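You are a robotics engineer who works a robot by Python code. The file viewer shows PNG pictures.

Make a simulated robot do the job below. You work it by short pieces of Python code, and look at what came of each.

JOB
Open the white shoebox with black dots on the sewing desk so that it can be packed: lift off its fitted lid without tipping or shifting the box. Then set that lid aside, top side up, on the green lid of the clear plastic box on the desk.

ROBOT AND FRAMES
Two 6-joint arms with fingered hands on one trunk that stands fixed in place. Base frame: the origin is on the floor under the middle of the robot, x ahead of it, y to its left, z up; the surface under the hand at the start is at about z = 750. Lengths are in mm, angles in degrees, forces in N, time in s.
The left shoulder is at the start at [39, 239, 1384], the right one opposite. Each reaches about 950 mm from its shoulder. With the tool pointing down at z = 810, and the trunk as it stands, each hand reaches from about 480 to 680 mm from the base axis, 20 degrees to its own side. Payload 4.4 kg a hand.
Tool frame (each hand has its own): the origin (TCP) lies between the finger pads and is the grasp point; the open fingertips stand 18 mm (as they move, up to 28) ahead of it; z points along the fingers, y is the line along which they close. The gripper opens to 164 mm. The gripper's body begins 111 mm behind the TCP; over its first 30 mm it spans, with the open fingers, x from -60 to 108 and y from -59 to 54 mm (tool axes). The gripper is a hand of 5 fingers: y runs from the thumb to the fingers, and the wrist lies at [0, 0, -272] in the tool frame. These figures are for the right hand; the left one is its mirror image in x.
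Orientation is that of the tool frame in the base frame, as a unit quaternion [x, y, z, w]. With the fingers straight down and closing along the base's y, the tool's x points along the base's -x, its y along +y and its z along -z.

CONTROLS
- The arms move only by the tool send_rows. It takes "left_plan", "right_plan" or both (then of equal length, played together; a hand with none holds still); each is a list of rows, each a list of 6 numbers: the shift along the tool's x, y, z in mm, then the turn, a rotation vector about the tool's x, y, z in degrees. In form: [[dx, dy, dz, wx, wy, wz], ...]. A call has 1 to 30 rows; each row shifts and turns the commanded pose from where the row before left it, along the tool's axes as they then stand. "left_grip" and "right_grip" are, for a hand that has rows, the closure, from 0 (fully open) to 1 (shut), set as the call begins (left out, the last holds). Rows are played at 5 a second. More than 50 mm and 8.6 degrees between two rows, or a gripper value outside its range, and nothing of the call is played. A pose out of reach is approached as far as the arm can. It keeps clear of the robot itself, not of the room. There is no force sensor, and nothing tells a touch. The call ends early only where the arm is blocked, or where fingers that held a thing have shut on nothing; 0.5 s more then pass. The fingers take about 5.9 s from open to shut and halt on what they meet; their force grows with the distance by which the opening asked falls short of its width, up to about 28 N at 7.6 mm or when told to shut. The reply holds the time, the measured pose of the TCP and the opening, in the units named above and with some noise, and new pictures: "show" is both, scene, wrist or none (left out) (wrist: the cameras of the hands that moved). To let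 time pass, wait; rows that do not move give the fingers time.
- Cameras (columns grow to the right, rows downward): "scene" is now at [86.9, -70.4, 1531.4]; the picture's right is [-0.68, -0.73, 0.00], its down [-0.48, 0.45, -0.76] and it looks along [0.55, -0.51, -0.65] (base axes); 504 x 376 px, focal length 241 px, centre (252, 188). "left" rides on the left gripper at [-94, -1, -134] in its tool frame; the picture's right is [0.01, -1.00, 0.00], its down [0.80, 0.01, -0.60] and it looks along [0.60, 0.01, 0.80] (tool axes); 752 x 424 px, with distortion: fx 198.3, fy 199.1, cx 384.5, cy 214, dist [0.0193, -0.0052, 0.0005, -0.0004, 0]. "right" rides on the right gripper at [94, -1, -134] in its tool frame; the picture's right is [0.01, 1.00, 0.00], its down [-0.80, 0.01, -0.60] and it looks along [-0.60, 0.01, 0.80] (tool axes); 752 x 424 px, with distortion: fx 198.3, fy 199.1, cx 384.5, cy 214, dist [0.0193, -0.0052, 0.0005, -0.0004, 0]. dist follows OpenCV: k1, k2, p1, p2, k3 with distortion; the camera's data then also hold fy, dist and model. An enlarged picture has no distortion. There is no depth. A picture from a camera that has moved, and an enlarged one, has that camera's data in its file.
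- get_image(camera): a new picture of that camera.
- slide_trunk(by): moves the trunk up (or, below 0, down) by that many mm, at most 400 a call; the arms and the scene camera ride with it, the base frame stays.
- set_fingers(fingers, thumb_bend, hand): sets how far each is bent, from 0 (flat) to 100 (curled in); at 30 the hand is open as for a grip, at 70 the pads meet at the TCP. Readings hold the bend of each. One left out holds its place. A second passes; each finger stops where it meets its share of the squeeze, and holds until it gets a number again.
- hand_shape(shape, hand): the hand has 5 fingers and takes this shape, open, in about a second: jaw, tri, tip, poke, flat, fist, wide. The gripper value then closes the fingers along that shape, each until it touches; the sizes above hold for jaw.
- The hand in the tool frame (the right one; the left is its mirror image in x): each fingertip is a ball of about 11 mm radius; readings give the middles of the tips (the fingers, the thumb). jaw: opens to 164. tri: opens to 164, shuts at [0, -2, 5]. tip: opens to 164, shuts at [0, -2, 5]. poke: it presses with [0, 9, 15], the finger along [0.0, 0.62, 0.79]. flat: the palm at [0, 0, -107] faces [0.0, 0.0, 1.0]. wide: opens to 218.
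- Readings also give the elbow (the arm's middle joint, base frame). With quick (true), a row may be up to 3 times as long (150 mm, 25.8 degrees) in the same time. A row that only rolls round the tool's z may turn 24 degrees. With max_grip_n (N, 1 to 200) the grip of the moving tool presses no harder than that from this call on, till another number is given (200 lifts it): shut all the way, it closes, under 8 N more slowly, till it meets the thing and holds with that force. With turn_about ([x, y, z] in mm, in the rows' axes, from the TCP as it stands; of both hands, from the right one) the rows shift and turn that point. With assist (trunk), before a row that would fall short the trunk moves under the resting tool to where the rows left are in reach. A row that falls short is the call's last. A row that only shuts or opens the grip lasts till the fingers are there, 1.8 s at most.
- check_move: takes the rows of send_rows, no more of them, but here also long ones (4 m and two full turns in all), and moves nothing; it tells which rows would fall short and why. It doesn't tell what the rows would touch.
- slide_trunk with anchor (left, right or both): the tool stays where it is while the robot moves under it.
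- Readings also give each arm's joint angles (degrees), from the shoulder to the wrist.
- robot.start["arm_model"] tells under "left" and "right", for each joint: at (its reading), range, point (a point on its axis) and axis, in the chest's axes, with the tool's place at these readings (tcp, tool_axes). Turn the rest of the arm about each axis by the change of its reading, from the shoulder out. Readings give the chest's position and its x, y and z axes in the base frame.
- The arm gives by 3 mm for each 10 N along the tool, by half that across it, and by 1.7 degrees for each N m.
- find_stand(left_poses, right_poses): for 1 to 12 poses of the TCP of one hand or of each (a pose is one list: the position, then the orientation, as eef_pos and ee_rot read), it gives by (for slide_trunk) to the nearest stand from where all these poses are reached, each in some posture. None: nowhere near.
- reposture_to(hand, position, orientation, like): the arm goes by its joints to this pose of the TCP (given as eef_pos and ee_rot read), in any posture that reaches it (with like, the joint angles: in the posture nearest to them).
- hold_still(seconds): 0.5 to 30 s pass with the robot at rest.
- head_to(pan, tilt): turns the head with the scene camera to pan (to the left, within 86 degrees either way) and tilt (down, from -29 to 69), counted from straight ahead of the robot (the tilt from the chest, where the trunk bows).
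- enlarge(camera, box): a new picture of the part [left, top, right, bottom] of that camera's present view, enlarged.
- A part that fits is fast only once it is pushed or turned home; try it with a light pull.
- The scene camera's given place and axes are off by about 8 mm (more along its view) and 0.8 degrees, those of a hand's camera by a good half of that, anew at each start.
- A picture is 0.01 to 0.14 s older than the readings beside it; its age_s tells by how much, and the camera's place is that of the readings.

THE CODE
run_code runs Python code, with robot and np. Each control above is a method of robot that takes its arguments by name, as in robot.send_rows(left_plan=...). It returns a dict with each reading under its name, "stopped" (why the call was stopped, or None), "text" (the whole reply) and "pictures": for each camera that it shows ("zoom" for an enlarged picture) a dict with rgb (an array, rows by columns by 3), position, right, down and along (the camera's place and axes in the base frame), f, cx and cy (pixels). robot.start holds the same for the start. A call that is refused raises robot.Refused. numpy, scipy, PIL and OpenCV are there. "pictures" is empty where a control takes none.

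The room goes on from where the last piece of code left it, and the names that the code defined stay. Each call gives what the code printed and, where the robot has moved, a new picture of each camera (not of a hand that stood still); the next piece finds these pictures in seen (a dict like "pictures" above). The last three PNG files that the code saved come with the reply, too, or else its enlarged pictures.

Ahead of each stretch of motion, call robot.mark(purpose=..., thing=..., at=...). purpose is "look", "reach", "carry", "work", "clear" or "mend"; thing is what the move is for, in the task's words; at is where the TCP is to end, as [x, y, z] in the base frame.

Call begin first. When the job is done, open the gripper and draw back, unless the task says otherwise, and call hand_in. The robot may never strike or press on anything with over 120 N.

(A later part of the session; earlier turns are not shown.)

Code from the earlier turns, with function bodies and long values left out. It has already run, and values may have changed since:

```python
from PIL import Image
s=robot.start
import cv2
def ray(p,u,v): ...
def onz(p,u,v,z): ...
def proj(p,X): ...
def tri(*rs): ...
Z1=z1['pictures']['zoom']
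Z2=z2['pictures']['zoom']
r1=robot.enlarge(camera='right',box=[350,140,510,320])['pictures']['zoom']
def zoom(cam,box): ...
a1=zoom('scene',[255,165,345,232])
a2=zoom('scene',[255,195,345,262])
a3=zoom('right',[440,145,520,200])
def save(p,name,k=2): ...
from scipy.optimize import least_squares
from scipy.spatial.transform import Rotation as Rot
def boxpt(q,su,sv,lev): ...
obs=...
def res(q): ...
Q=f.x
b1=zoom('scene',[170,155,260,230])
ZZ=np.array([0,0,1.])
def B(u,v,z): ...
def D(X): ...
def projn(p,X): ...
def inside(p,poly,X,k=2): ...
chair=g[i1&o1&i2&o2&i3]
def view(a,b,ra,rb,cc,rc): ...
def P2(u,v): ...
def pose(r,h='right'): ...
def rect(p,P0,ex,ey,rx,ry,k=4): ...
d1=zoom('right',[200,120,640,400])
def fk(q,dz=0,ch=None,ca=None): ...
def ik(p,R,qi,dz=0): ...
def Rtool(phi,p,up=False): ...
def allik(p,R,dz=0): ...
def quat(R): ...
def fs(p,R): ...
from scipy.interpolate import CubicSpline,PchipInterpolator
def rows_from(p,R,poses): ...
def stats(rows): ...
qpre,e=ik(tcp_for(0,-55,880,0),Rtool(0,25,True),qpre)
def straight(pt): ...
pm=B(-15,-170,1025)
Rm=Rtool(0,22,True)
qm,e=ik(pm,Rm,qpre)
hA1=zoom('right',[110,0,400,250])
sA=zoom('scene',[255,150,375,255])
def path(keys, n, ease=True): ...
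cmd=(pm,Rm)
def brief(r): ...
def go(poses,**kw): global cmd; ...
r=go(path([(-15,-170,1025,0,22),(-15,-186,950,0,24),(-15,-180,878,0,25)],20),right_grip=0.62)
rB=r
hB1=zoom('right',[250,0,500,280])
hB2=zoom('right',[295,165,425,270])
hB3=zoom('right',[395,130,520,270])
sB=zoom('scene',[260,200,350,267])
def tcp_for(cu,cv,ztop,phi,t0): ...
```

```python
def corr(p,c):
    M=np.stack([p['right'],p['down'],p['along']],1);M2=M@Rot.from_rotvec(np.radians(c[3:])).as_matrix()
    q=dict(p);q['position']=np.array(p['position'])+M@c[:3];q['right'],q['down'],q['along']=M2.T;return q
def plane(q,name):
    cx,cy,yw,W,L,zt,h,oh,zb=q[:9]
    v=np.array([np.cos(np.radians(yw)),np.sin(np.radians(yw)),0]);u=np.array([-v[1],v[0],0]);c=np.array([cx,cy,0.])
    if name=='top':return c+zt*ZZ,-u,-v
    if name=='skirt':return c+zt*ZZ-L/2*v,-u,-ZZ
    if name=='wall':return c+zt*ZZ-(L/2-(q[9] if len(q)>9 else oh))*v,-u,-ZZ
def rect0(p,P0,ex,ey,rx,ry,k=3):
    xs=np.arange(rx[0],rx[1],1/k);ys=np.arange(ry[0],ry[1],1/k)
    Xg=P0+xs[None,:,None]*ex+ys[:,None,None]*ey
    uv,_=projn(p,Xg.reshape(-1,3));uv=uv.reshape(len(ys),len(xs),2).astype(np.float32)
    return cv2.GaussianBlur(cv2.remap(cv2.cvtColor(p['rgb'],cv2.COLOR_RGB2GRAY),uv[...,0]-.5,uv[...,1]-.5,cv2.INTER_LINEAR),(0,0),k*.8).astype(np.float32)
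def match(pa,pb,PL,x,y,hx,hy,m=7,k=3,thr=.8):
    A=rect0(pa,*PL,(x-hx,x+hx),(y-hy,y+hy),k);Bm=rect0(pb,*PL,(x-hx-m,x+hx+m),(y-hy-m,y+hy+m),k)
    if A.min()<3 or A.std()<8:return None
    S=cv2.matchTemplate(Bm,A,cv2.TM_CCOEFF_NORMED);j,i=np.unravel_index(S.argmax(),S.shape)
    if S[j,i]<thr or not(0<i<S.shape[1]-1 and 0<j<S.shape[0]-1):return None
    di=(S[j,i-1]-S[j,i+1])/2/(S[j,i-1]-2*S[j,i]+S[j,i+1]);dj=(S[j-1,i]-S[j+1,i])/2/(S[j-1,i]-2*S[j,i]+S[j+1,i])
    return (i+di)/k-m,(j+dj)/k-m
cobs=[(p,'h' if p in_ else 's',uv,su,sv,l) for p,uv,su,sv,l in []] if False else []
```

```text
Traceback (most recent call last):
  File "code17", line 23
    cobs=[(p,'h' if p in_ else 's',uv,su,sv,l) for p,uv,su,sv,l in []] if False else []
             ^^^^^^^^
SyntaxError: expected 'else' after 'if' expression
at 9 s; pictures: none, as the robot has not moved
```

```python
def corr(p,c):
    M=np.stack([p['right'],p['down'],p['along']],1);M2=M@Rot.from_rotvec(np.radians(c[3:])).as_matrix()
    q=dict(p);q['position']=np.array(p['position'])+M@c[:3];q['right'],q['down'],q['along']=M2.T;return q
def plane(q,name):
    cx,cy,yw,W,L,zt,h,oh,zb=q[:9]
    v=np.array([np.cos(np.radians(yw)),np.sin(np.radians(yw)),0]);u=np.array([-v[1],v[0],0]);c=np.array([cx,cy,0.])
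    if name=='top':return c+zt*ZZ,-u,-v
    if name=='skirt':return c+zt*ZZ-L/2*v,-u,-ZZ
    if name=='wall':return c+zt*ZZ-(L/2-oh)*v,-u,-ZZ
def rect0(p,P0,ex,ey,rx,ry,k=3):
    xs=rx[0]+np.arange(round((rx[1]-rx[0])*k))/k;ys=ry[0]+np.arange(round((ry[1]-ry[0])*k))/k
    Xg=P0+xs[None,:,None]*ex+ys[:,None,None]*ey
    uv,_=projn(p,Xg.reshape(-1,3));uv=uv.reshape(len(ys),len(xs),2).astype(np.float32)
    return cv2.GaussianBlur(cv2.remap(cv2.cvtColor(p['rgb'],cv2.COLOR_RGB2GRAY),uv[...,0]-.5,uv[...,1]-.5,cv2.INTER_LINEAR),(0,0),k*.8).astype(np.float32)
def match(pa,pb,PL,x,y,hx,hy,m=7,k=3,thr=.8,PLb=None):
    A=rect0(pa,*PL,(x-hx,x+hx),(y-hy,y+hy),k);Bm=rect0(pb,*(PLb or PL),(x-hx-m,x+hx+m),(y-hy-m,y+hy+m),k)
    if A.min()<3 or A.std()<8:return None
    S=cv2.matchTemplate(Bm,A,cv2.TM_CCOEFF_NORMED);j,i=np.unravel_index(S.argmax(),S.shape)
    if S[j,i]<thr or not(0<i<S.shape[1]-1 and 0<j<S.shape[0]-1):return None
    di=(S[j,i-1]-S[j,i+1])/2/(S[j,i-1]-2*S[j,i]+S[j,i+1]);dj=(S[j-1,i]-S[j+1,i])/2/(S[j-1,i]-2*S[j,i]+S[j+1,i])
    return (i+di)/k-m,(j+dj)/k-m
for p in(a1,a2,sA,sB,Z1,Z2,b1):p['cam']='s'
for p in(a3,r1,hA1,hB1,hB2,hB3,d1):p['cam']='h'
cobs=obs+[(hA1,(164,10),1,-1,'b'),(hA1,(574,54),1,1,'t'),(hA1,(577,281),-1,1,'t'),(hB1,(516,42),1,1,'t'),(hB2,(496.5,398.5),-1,-1,'t'),(hB2,(422,373.5),-1,-1,'s')]
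eobs=[(hB2,(406,15),'s'),(hB1,(354.5,15),'s'),(hB1,(207,0),'b'),(hB1,(278,290),'b'),(hB1,(416,0),'t'),(hB2,(515,0),'t'),(hA1,(352,364),'b')]
pB,RB=pose(rB)
tobs=[(hB2,(535/2,335/2),pB+RB@[0,-45.6,3])]
mobs=[]
def cam(p,x):return corr(p,x[9:15] if p['cam']=='s' else x[15:21])
def hit(p,uv,PL):
    o,d=ray(p,*uv);n=np.cross(PL[1],PL[2]);X=o+d*((PL[0]-o)@n)/(d@n);return X
def perp(p,uv,X):
    return (proj(p,X)-uv)/p['f']*((X-p['position'])@p['along'])
def resid(x):
    q=x[:9];out=[x[9:15]/[5,5,8,.5,.5,.5],x[15:21]/[3,3,5,.3,.3,.3],[(q[8]-750)/5]]
    for p,uv,su,sv,l in cobs:out.append(perp(cam(p,x),uv,boxpt(q,su,sv,l))/1.0)
    for p,uv,l in eobs:
        o,d=ray(cam(p,x),*uv);a=boxpt(q,1,-1,l);b=boxpt(q,-1,-1,l);n=np.cross(d,b-a);out.append([(a-o)@n/np.linalg.norm(n)/.5])
    for p,uv,X in tobs:out.append(perp(cam(p,x),uv,X)/1.5)
    for pa,ua,pb,ub,nm in mobs:out.append(perp(cam(pb,x),ub,hit(cam(pa,x),ua,plane(q,nm)))/1.0)
    return np.concatenate(out)
def mk(x,pairs):
    M=[]
    for pa,pb,nm in pairs:
        PL=plane(x,nm);n=0
        G={'top':[(a,b,20,20) for a in range(-100,101,50) for b in range(-120,121,60)],'skirt':[(a,13,20,9) for a in range(-105,106,30)],'wall':[(a,b,18,14) for a in range(-100,101,40) for b in(55,95)]}[nm]
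        for a,b,hx,hy in G:
            d=match(cam(pa,x),cam(pb,x),PL,a,b,hx,hy)
            if d is not None:
                M.append((pa,proj(cam(pa,x),PL[0]+a*PL[1]+b*PL[2]),pb,proj(cam(pb,x),PL[0]+(a+d[0])*PL[1]+(b+d[1])*PL[2]),nm));n+=1
        print(nm,n,end='; ')
    return M
def solve(x):
    f=least_squares(resid,x,loss='soft_l1');x=f.x
    print('\nbox',np.round(x[:9],2),'\nscene',np.round(x[9:15],2),'hand',np.round(x[15:],2),'rms',f.fun.std().round(2))
    print('front top',D(boxpt(x[:9],-.5,-1,'t')),'lip',D(boxpt(x[:9],-.5,-1,'s')),'wall',D(boxpt(x[:9],-.5,-1,'b')),'tip res',[perp(cam(p,x),uv,X) for p,uv,X in tobs]);return x
xB=solve(np.r_[Q,np.zeros(12)])
pairs=[(a1,hA1,'top'),(a1,r1,'top'),(hA1,hB1,'skirt'),(hA1,hB1,'wall'),(a2,hB1,'skirt'),(a2,hB1,'wall'),(a2,hA1,'wall')]
mobs=mk(xB,pairs);xB=solve(xB)
def overlay(p,r,x,name,k=2):
    im=np.array(Image.fromarray(p['rgb']).resize((p['rgb'].shape[1]*k,p['rgb'].shape[0]*k),Image.BICUBIC));c=cam(p,x)
    pp,R=pose(r)
    for T,rad in zip(r['right_fingertips'],[11.3]*4+[14.2]):
        X=pp+R@T;d=X-c['position'];d/=np.linalg.norm(d);e1=np.cross(d,c['down']);e1/=np.linalg.norm(e1);e2=np.cross(d,e1)
        pts=[proj(c,X+rad*(np.cos(a)*e1+np.sin(a)*e2))*k for a in np.linspace(0,6.283,40)]
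        cv2.polylines(im,[np.array(pts,np.int32)],True,(255,0,0),1)
    for l in'tsb':
        a=boxpt(x[:9],.3,-1,l);b=boxpt(x[:9],-1,-1,l);cv2.line(im,tuple((proj(c,a)*k).astype(int).tolist()),tuple((proj(c,b)*k).astype(int).tolist()),(0,255,0),1)
    Image.fromarray(im).save(name)
overlay(hB1,rB,xB,'o1.png');overlay(hB3,rB,xB,'o2.png');overlay(d1,s,xB,'o3.png')
```

```text
box [ 479.4 -689.5  -45.2  258.7  288.9  870.6   27.9    4.6  751.5] 
scene [ 0.6 -1.3  2.2  0.   0.1 -0. ] hand [-1.  -2.4 -5.7 -0.3  0.  -0.1] rms 0.53
front top [ -66.7 -145.8  870.6] lip [ -66.7 -145.8  842.7] wall [ -64.3 -141.2  751.5] tip res [array([ 0.5, -0.7])]
top 24; top 14; skirt 4; wall 8; skirt 7; wall 10; wall 10; 
box [ 477.7 -690.   -44.8  257.2  286.5  870.    28.     4.2  751.7] 
scene [ 0.4  0.5  8.5 -0.1  0.2 -0.6] hand [-1.4 -1.6 -2.6 -0.1  0.1 -0.5] rms 0.48
front top [ -68.9 -144.9  870. ] lip [ -68.9 -144.9  842. ] wall [ -66.7 -140.7  751.7] tip res [array([ 0.1, -1.3])]
at 9 s; pictures: o1.png, o2.png, o3.png
```

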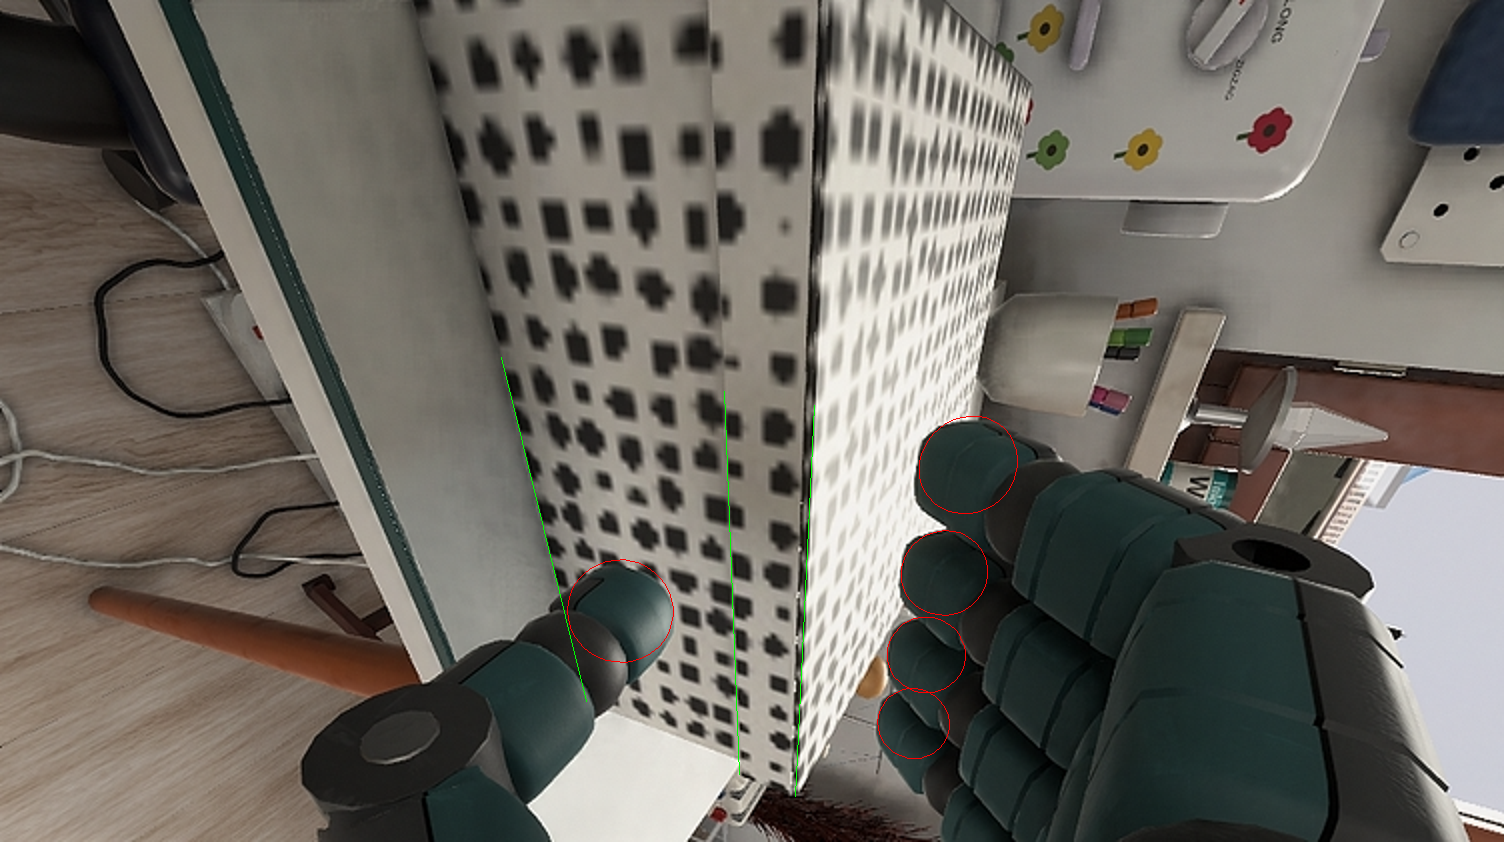

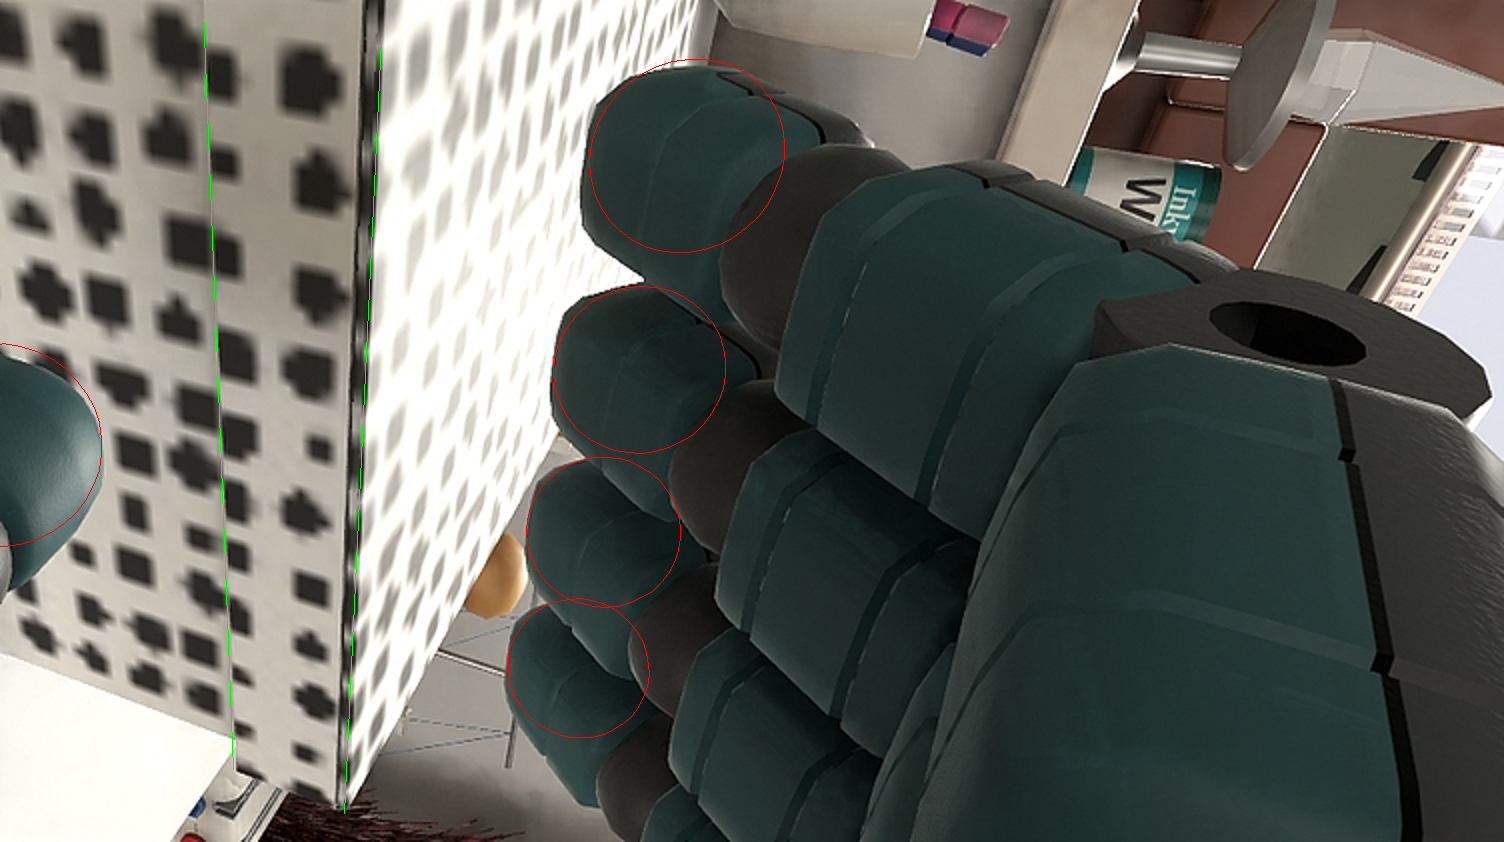

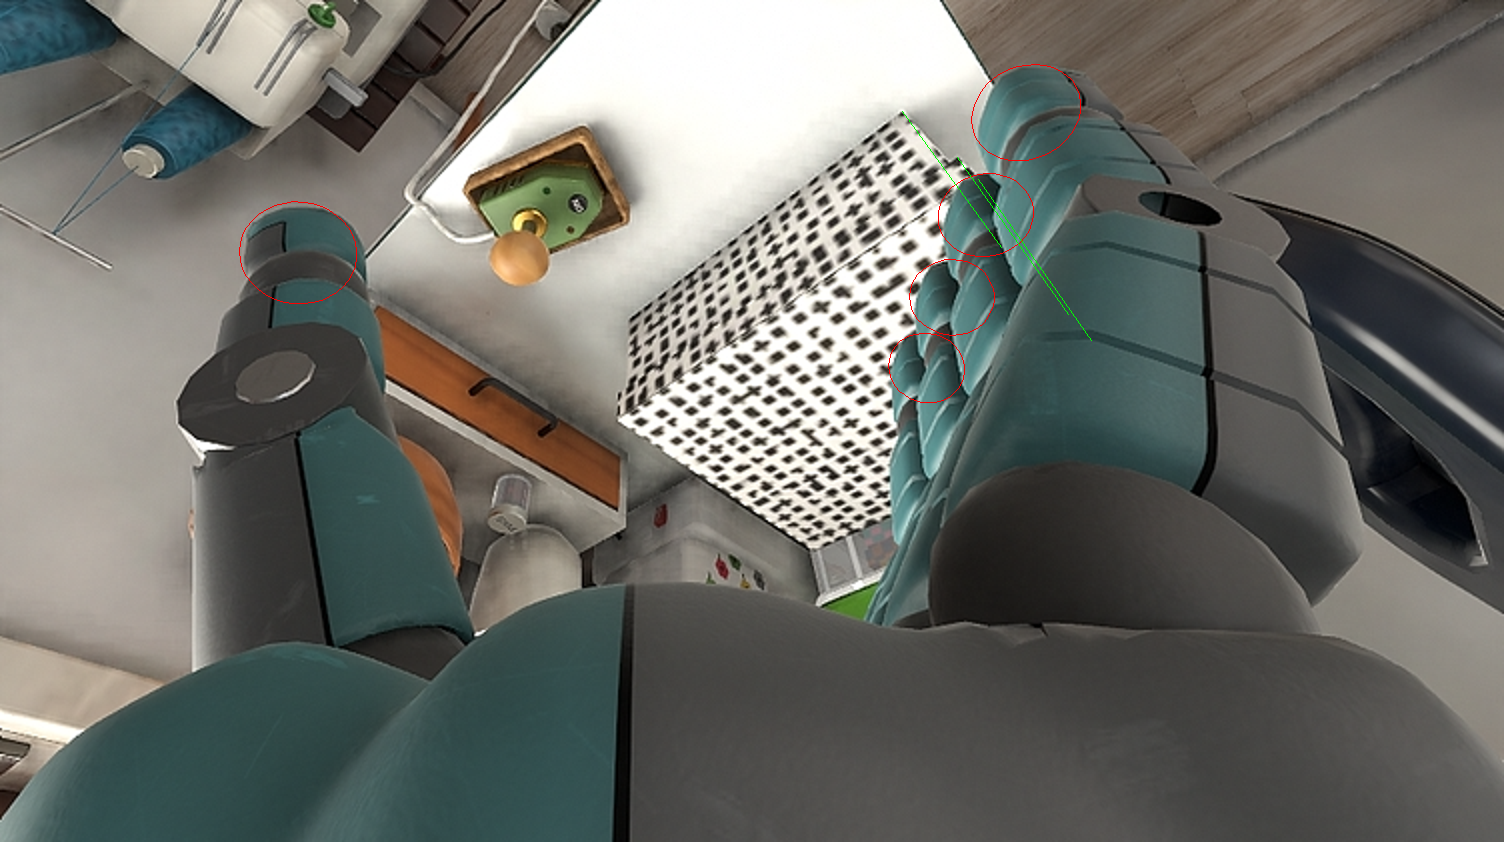

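```python
robot.mark(purpose='reach',thing='front rim of the shoebox lid',at=[float(x) for x in B(-68,-145,873.5)])
r=go(path([(-15,-180,878,0,25),(-55,-168,874.5,.3,18.5),(-68,-148.5,873.5,.4,16)],12))
rC=r;hC1=zoom('right',[250,0,500,280]);hC2=zoom('right',[295,165,425,270]);sC=zoom('scene',[255,195,345,262])
hC1['cam']=hC2['cam']='h';sC['cam']='s'
mobs=mk(xB,pairs+[(hB1,hC1,'skirt'),(hB1,hC1,'wall'),(hA1,hC1,'skirt'),(hA1,hC1,'wall'),(a2,hC1,'wall'),(a2,hC1,'skirt')]);xC=solve(xB)
overlay(hC1,rC,xC,'o1.png');overlay(hC2,rC,xC,'o2.png');overlay(sC,rC,xC,'o3.png')
```

```text
(np.float64(6.9), np.float64(1.1))
t 12.2 stopped None tcp [ -67.8 -148.9  874.8] cmd [ -68.  -148.5  873.5] rot err [-0.   0.1 -0.2] w 62.6 bend [55.0, 55.0] q [-32.0, 29.1, 0.0, 98.9, -64.1, -37.7, 107.3] trunk [-626.0, 116.0]
tips tool [[43.2, 42.0, 6.1], [13.6, 41.7, 5.8], [-14.9, 41.7, 6.4], [-42.5, 42.0, 5.5], [0.9, -46.2, 3.3]]
tips desk [[-24.4, -131.9, 913.4], [-54.0, -132.0, 913.3], [-82.5, -131.1, 913.2], [-110.1, -131.7, 913.7], [-67.1, -158.5, 829.5]]
top 24; top 14; skirt 4; wall 8; skirt 7; wall 10; wall 10; skirt 5; wall 4; skirt 2; wall 5; wall 5; skirt 5; 
box [ 478.2 -692.2  -44.8  256.7  285.7  867.4   27.9    4.1  749.2] 
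scene [ 1.7 -0.5 13.1 -0.2  0.2 -0.6] hand [-2.2 -2.5  1.  -0.1 -0.1 -0.5] rms 0.46
front top [ -69.9 -142.6  867.4] lip [ -69.9 -142.6  839.5] wall [ -67.8 -138.5  749.2] tip res [array([ 0.3, -0.5])]
at 12 s; pictures: scene, right, o1.png, o2.png, o3.png
```

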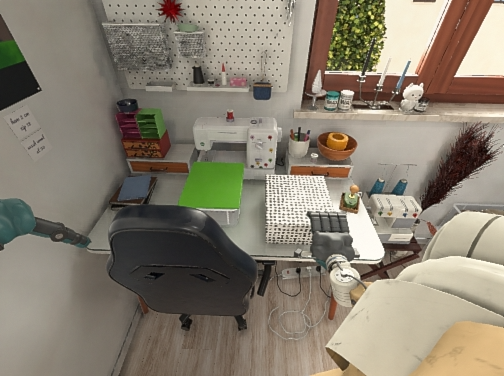

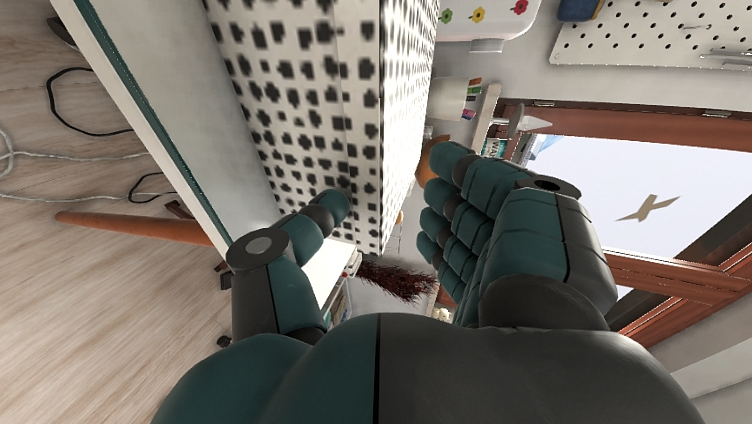

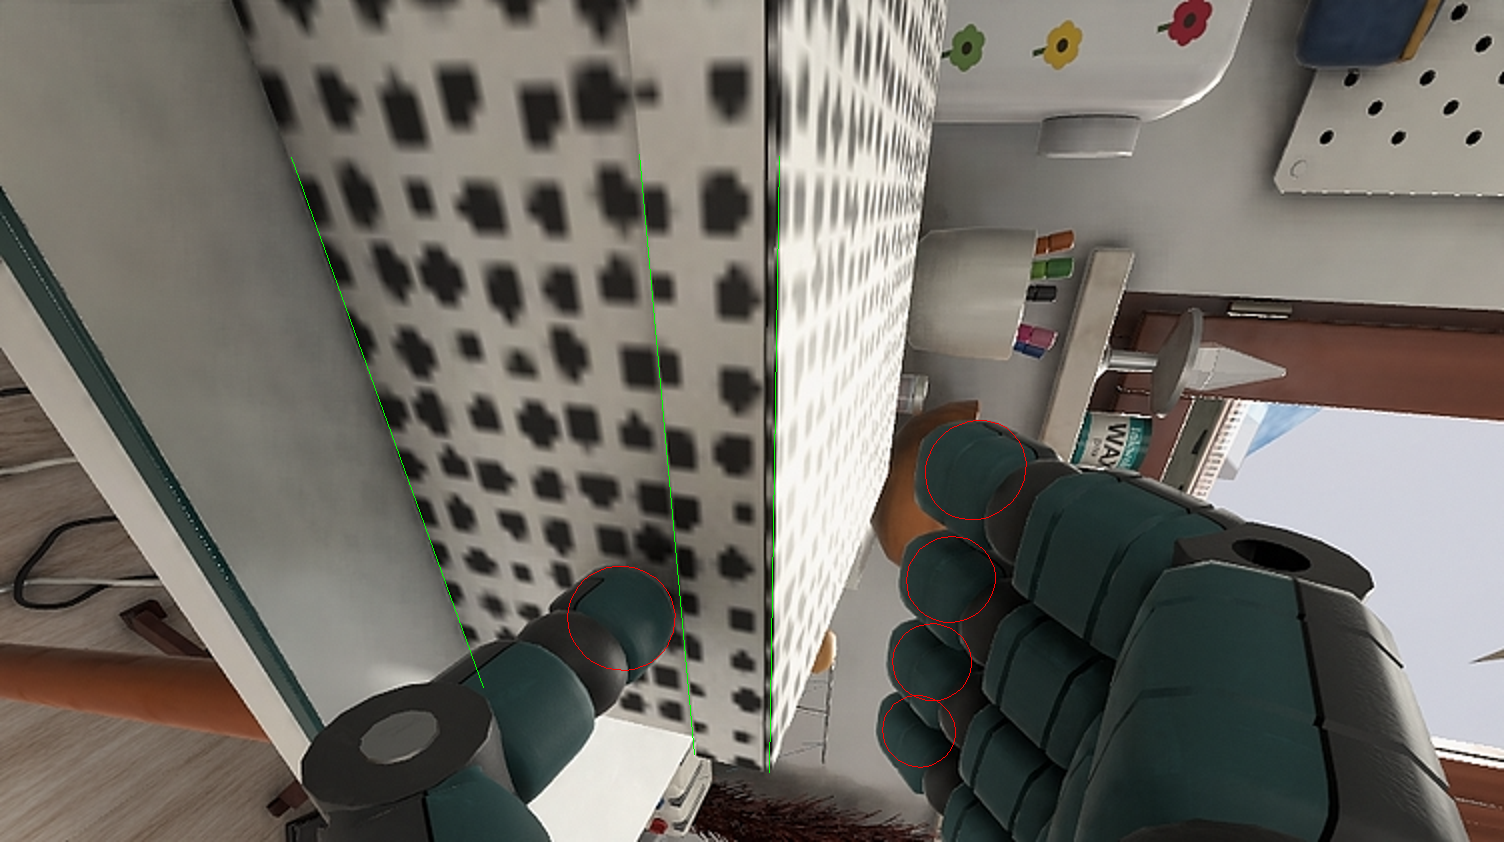

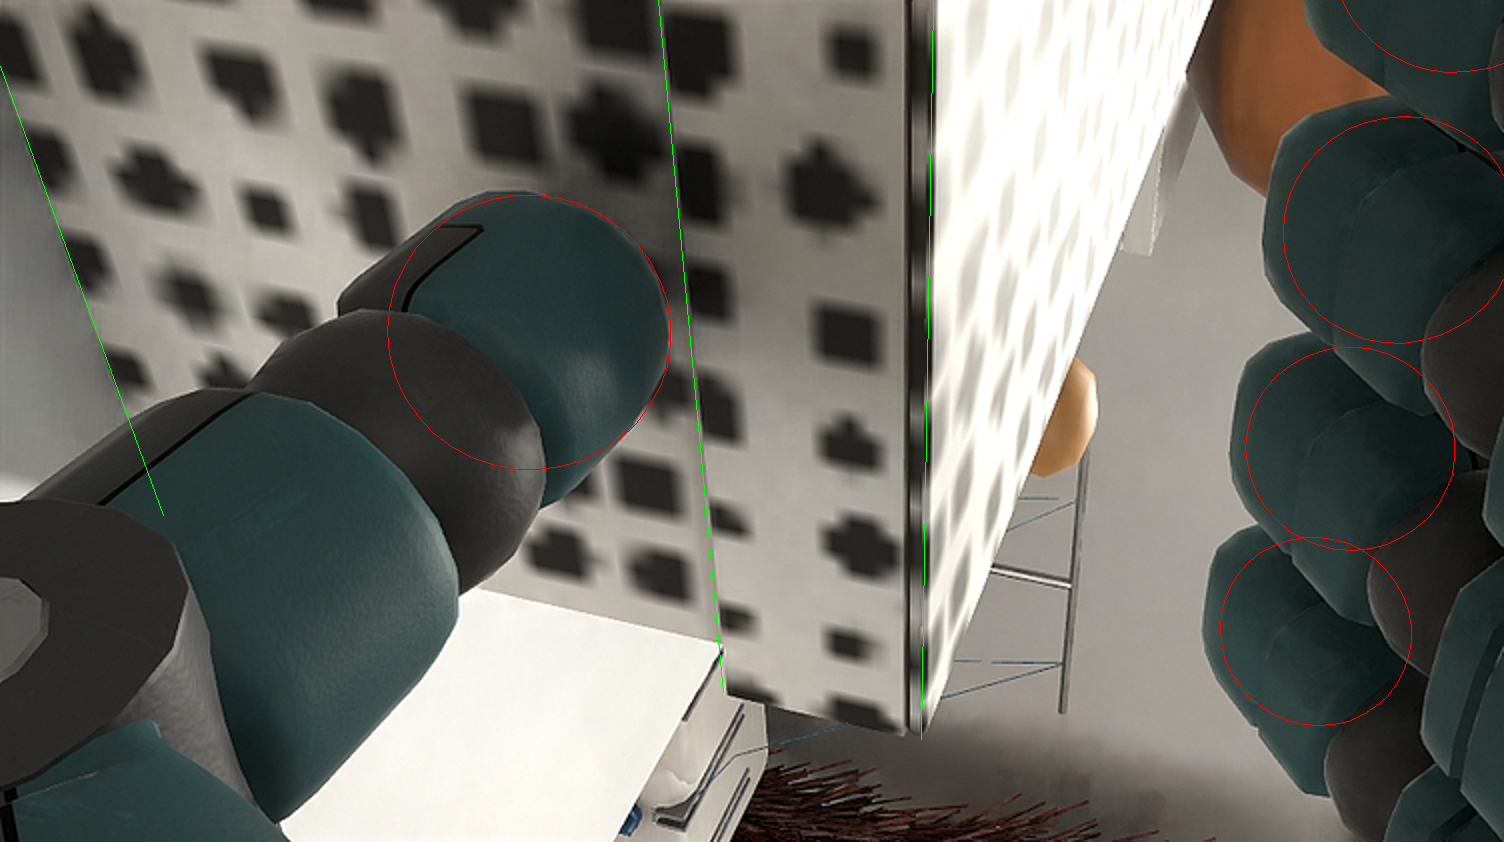

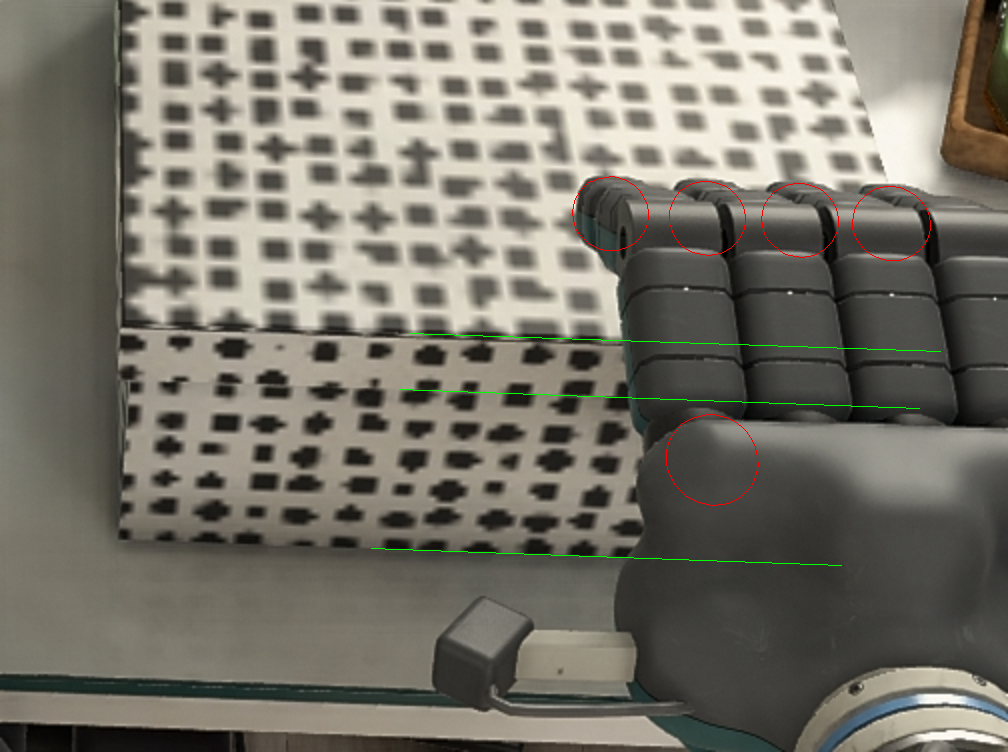

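```python
xM=(xB+xC)/2
r=go(path([(-68,-148.5,873.5,.4,16),(-68,-143.5,870.7,.4,16)],4))
r=robot.set_fingers(fingers=70,hand='right');brief(r)
rD=r;hD1=zoom('right',[250,0,500,280]);hD2=zoom('right',[295,135,455,270]);sD=zoom('scene',[255,195,345,262])
hD1['cam']=hD2['cam']='h';sD['cam']='s'
def shift(pa,pb,x=None):
    x=xM if x is None else x
    for nm,G in(('top',[(-90,110,20,20),(-40,110,20,20),(-90,40,20,20)]),('wall',[(-95,75,20,25),(-45,75,20,25)])):
        print(nm,[None if (d:=match(cam(pa,x),cam(pb,x),plane(x,nm),*g)) is None else np.round(d,1).tolist() for g in G])
shift(sC,sD);shift(a2,sD)
overlay(hD1,rD,xM,'o1.png');overlay(hD2,rD,xM,'o2.png');overlay(sD,rD,xM,'o3.png')
```

```text
(np.float64(1.8), np.float64(0.0))
t 13.5 stopped None tcp [ -68.2 -143.5  869.3] cmd [ -68.  -143.5  870.7] rot err [ 0.1  0.1 -0.2] w 62.6 bend [55.0, 55.0] q [-31.2, 29.3, 0.0, 97.8, -64.0, -37.4, 107.5] trunk [-626.0, 116.0]
tips tool [[43.2, 42.0, 6.1], [13.6, 41.7, 5.8], [-14.9, 41.7, 6.4], [-42.5, 42.0, 5.5], [0.9, -46.2, 3.3]]
tips desk [[-24.7, -126.4, 907.8], [-54.3, -126.5, 907.7], [-82.8, -125.7, 907.6], [-110.4, -126.2, 908.2], [-67.5, -153.2, 824.0]]
t 14.8 stopped None tcp [ -68.3 -143.8  869.4] cmd [ -68.  -143.5  870.7] rot err [ 0.1  0.1 -0.2] w 58.6 bend [68.0, 55.0] q [-31.3, 29.3, 0.0, 97.9, -63.9, -37.4, 107.5] trunk [-626.0, 116.0]
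tips tool [[42.7, 14.4, 7.6], [13.8, 14.0, 6.4], [-13.6, 14.5, 7.4], [-42.7, 14.4, 7.1], [0.3, -44.9, 3.5]]
tips desk [[-25.4, -132.9, 881.0], [-54.4, -133.9, 881.0], [-81.7, -132.5, 881.3], [-110.8, -132.6, 881.4], [-68.2, -152.9, 825.3]]
top [[0.2, -0.7], [0.2, -0.8], [0.0, -0.7]]
wall [[0.2, -0.9], [0.1, -1.1]]
top [[0.2, -0.9], [0.3, -1.0], [0.1, -0.9]]
wall [[0.2, -1.1], [0.1, -1.3]]
at 15 s; pictures: scene, right, o1.png, o2.png, o3.png
```

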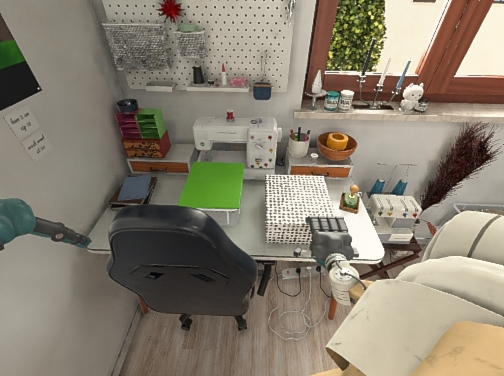

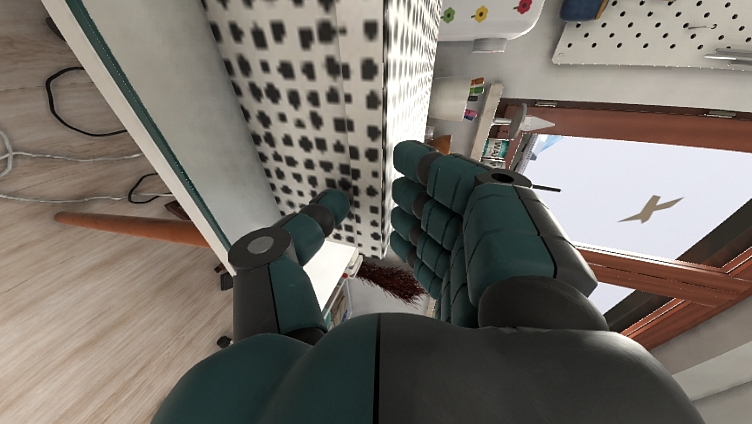

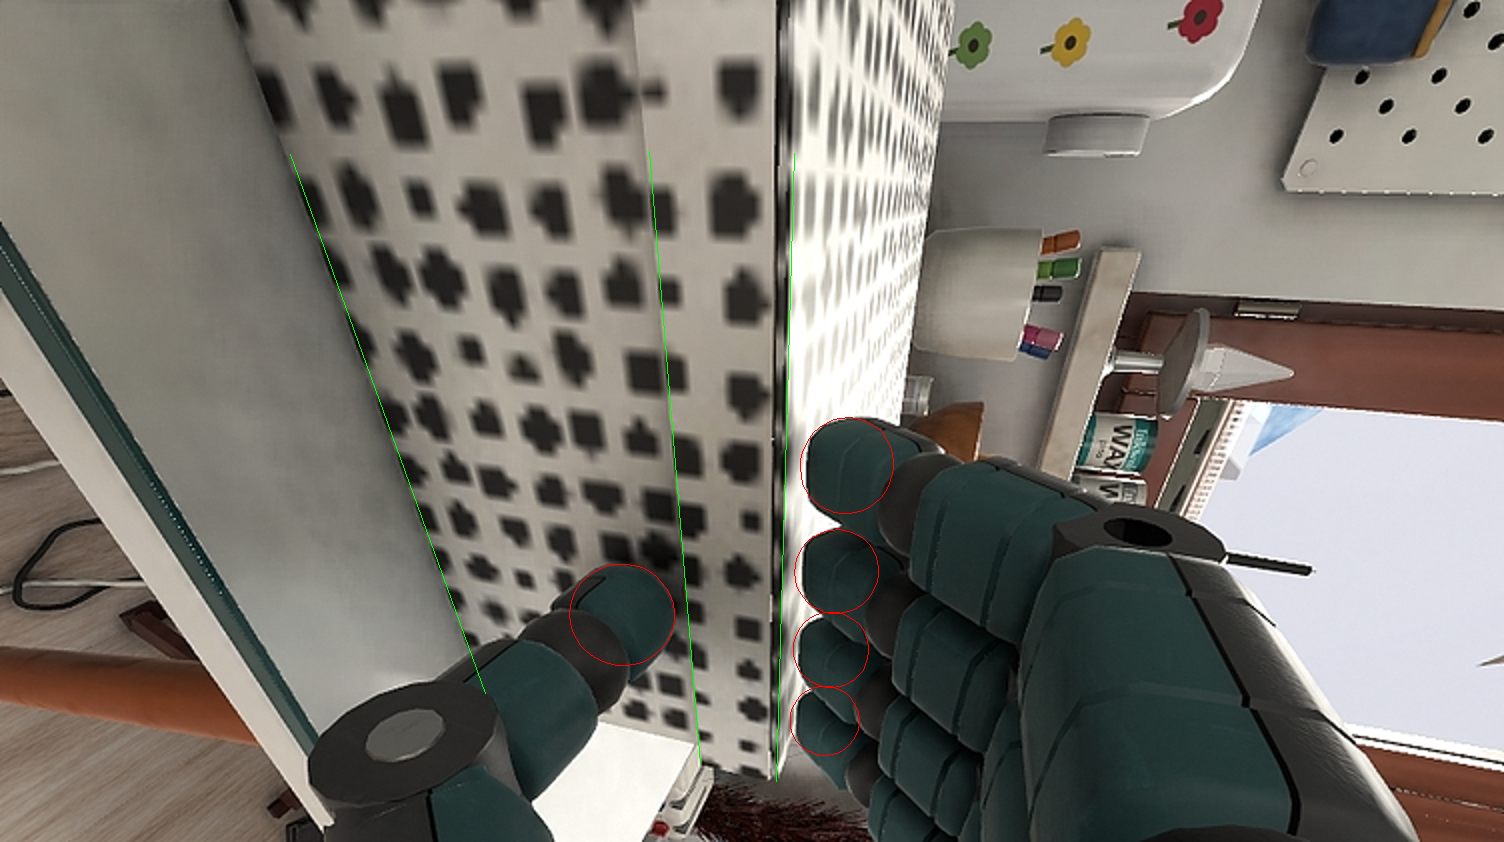

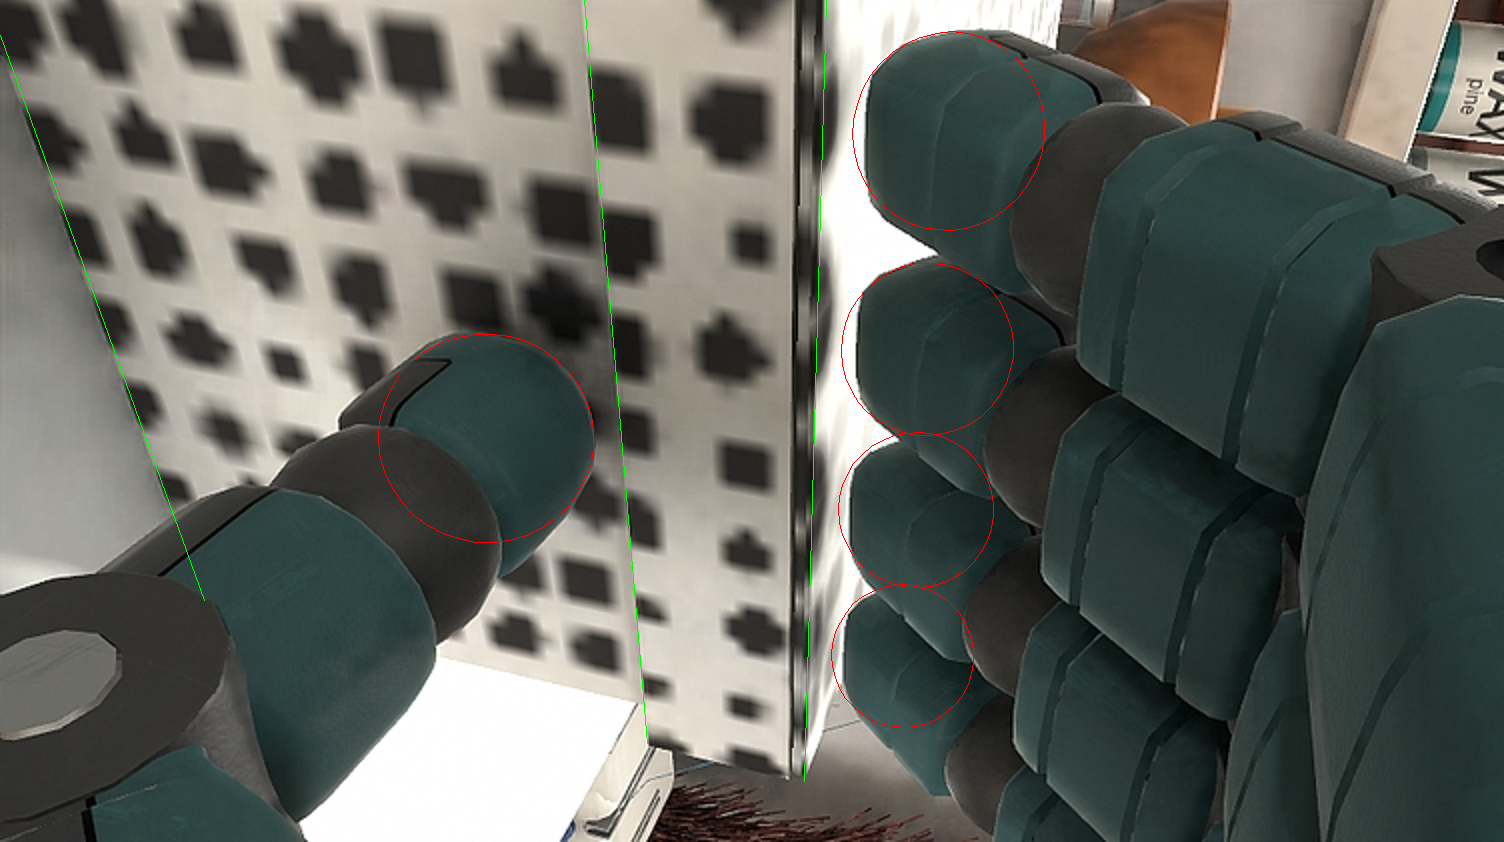

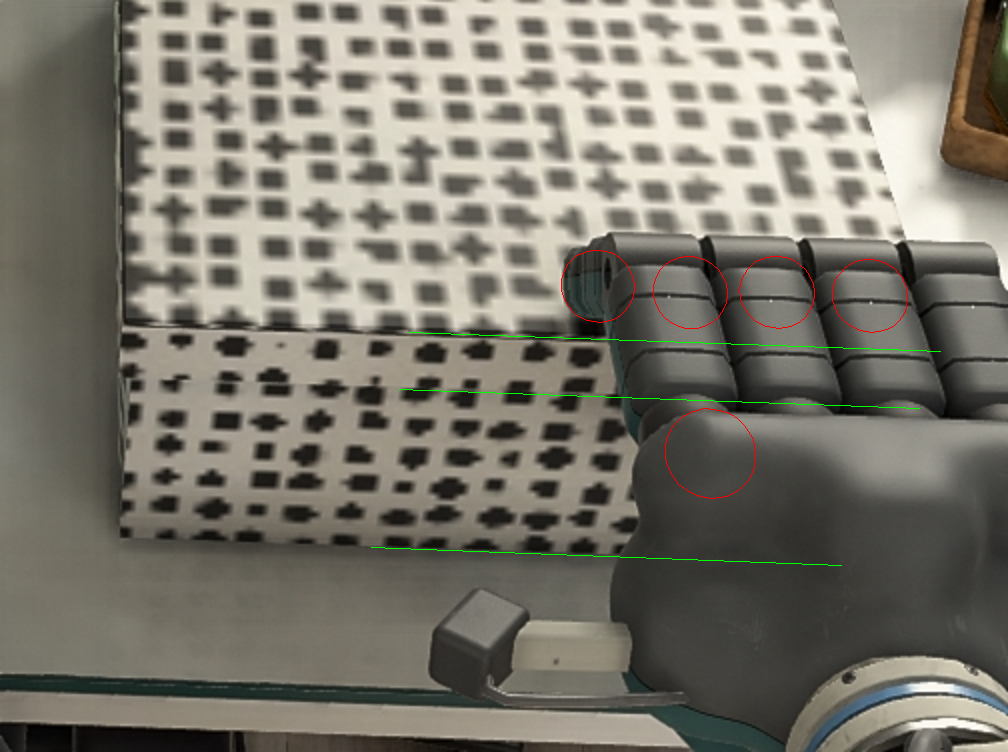

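```python
def pshift(pa,pb,box,m=6):
    x0,y0,x1,y1=box
    A=cv2.cvtColor(pa['rgb'],cv2.COLOR_RGB2GRAY).astype(np.float32);Bm=cv2.cvtColor(pb['rgb'],cv2.COLOR_RGB2GRAY).astype(np.float32)
    S=cv2.matchTemplate(Bm[y0-m:y1+m,x0-m:x1+m],A[y0:y1,x0:x1],cv2.TM_CCOEFF_NORMED);j,i=np.unravel_index(S.argmax(),S.shape)
    if not(0<i<2*m and 0<j<2*m):return None
    di=(S[j,i-1]-S[j,i+1])/2/(S[j,i-1]-2*S[j,i]+S[j,i+1]);dj=(S[j-1,i]-S[j+1,i])/2/(S[j-1,i]-2*S[j,i]+S[j+1,i])
    return round(float(i+di-m),2),round(float(j+dj-m),2),round(float(S.max()),2)
for nm,bx in(('basket',(465,20,497,95)),('desk edge',(10,325,180,369)),('lid',(70,60,250,150)),('lid right',(300,10,400,70)),('wall',(70,205,180,262)),('wall right',(200,210,295,268))):
    print(nm,pshift(a2,sC,bx),pshift(sC,sD,bx))
r=robot.get_image(camera='right');print(r['text'])
```

```text
basket (-0.66, 0.86, 0.98) (-0.08, -0.07, 1.0)
desk edge (-3.38, -0.97, 0.99) (2.62, 0.02, 1.0)
lid (0.56, -0.28, 0.99) (0.19, -0.98, 1.0)
lid right (-0.15, 0.11, 1.0) (-0.27, -1.08, 1.0)
wall (0.56, -0.61, 0.98) (0.38, -1.03, 0.99)
wall right (0.28, -0.55, 0.98) (0.18, -1.24, 0.99)
taken
at 15 s; pictures: none, as the robot has not moved
```

```python
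r=robot.set_fingers(fingers=71,thumb_bend=64,hand='right');brief(r)
def look(r):
    h1=zoom('right',[250,0,500,280]);h2=zoom('right',[295,135,455,270]);s1=zoom('scene',[250,160,360,255])
    h1['cam']=h2['cam']='h';s1['cam']='s'
    overlay(h1,r,xM,'o1.png');overlay(h2,r,xM,'o2.png');overlay(s1,r,xM,'o3.png');return h1,h2,s1
rE=r;hE1,hE2,sE=look(r);shift(Z1,sE)
```

```text
t 16.0 stopped None tcp [ -67.9 -145.   871.7] cmd [ -68.  -143.5  870.7] rot err [ 0.1  0.1 -0.2] w 42.4 bend [71.0, 63.0] q [-31.3, 29.4, 0.0, 97.9, -63.9, -37.4, 107.5] trunk [-626.0, 116.0]
tips tool [[42.5, 7.5, 3.8], [14.0, 7.7, 4.1], [-14.2, 8.3, 4.0], [-43.4, 7.7, 4.2], [-0.1, -30.9, 3.6]]
tips desk [[-25.4, -139.6, 877.7], [-53.9, -139.0, 877.9], [-82.1, -138.7, 878.6], [-111.3, -138.4, 878.1], [-68.2, -150.1, 841.0]]
top [[0.9, -5.3], [0.8, -6.0], None]
wall [[0.3, -5.9], [-0.3, -6.7]]
at 16 s; pictures: scene, right, o1.png, o2.png, o3.png
```

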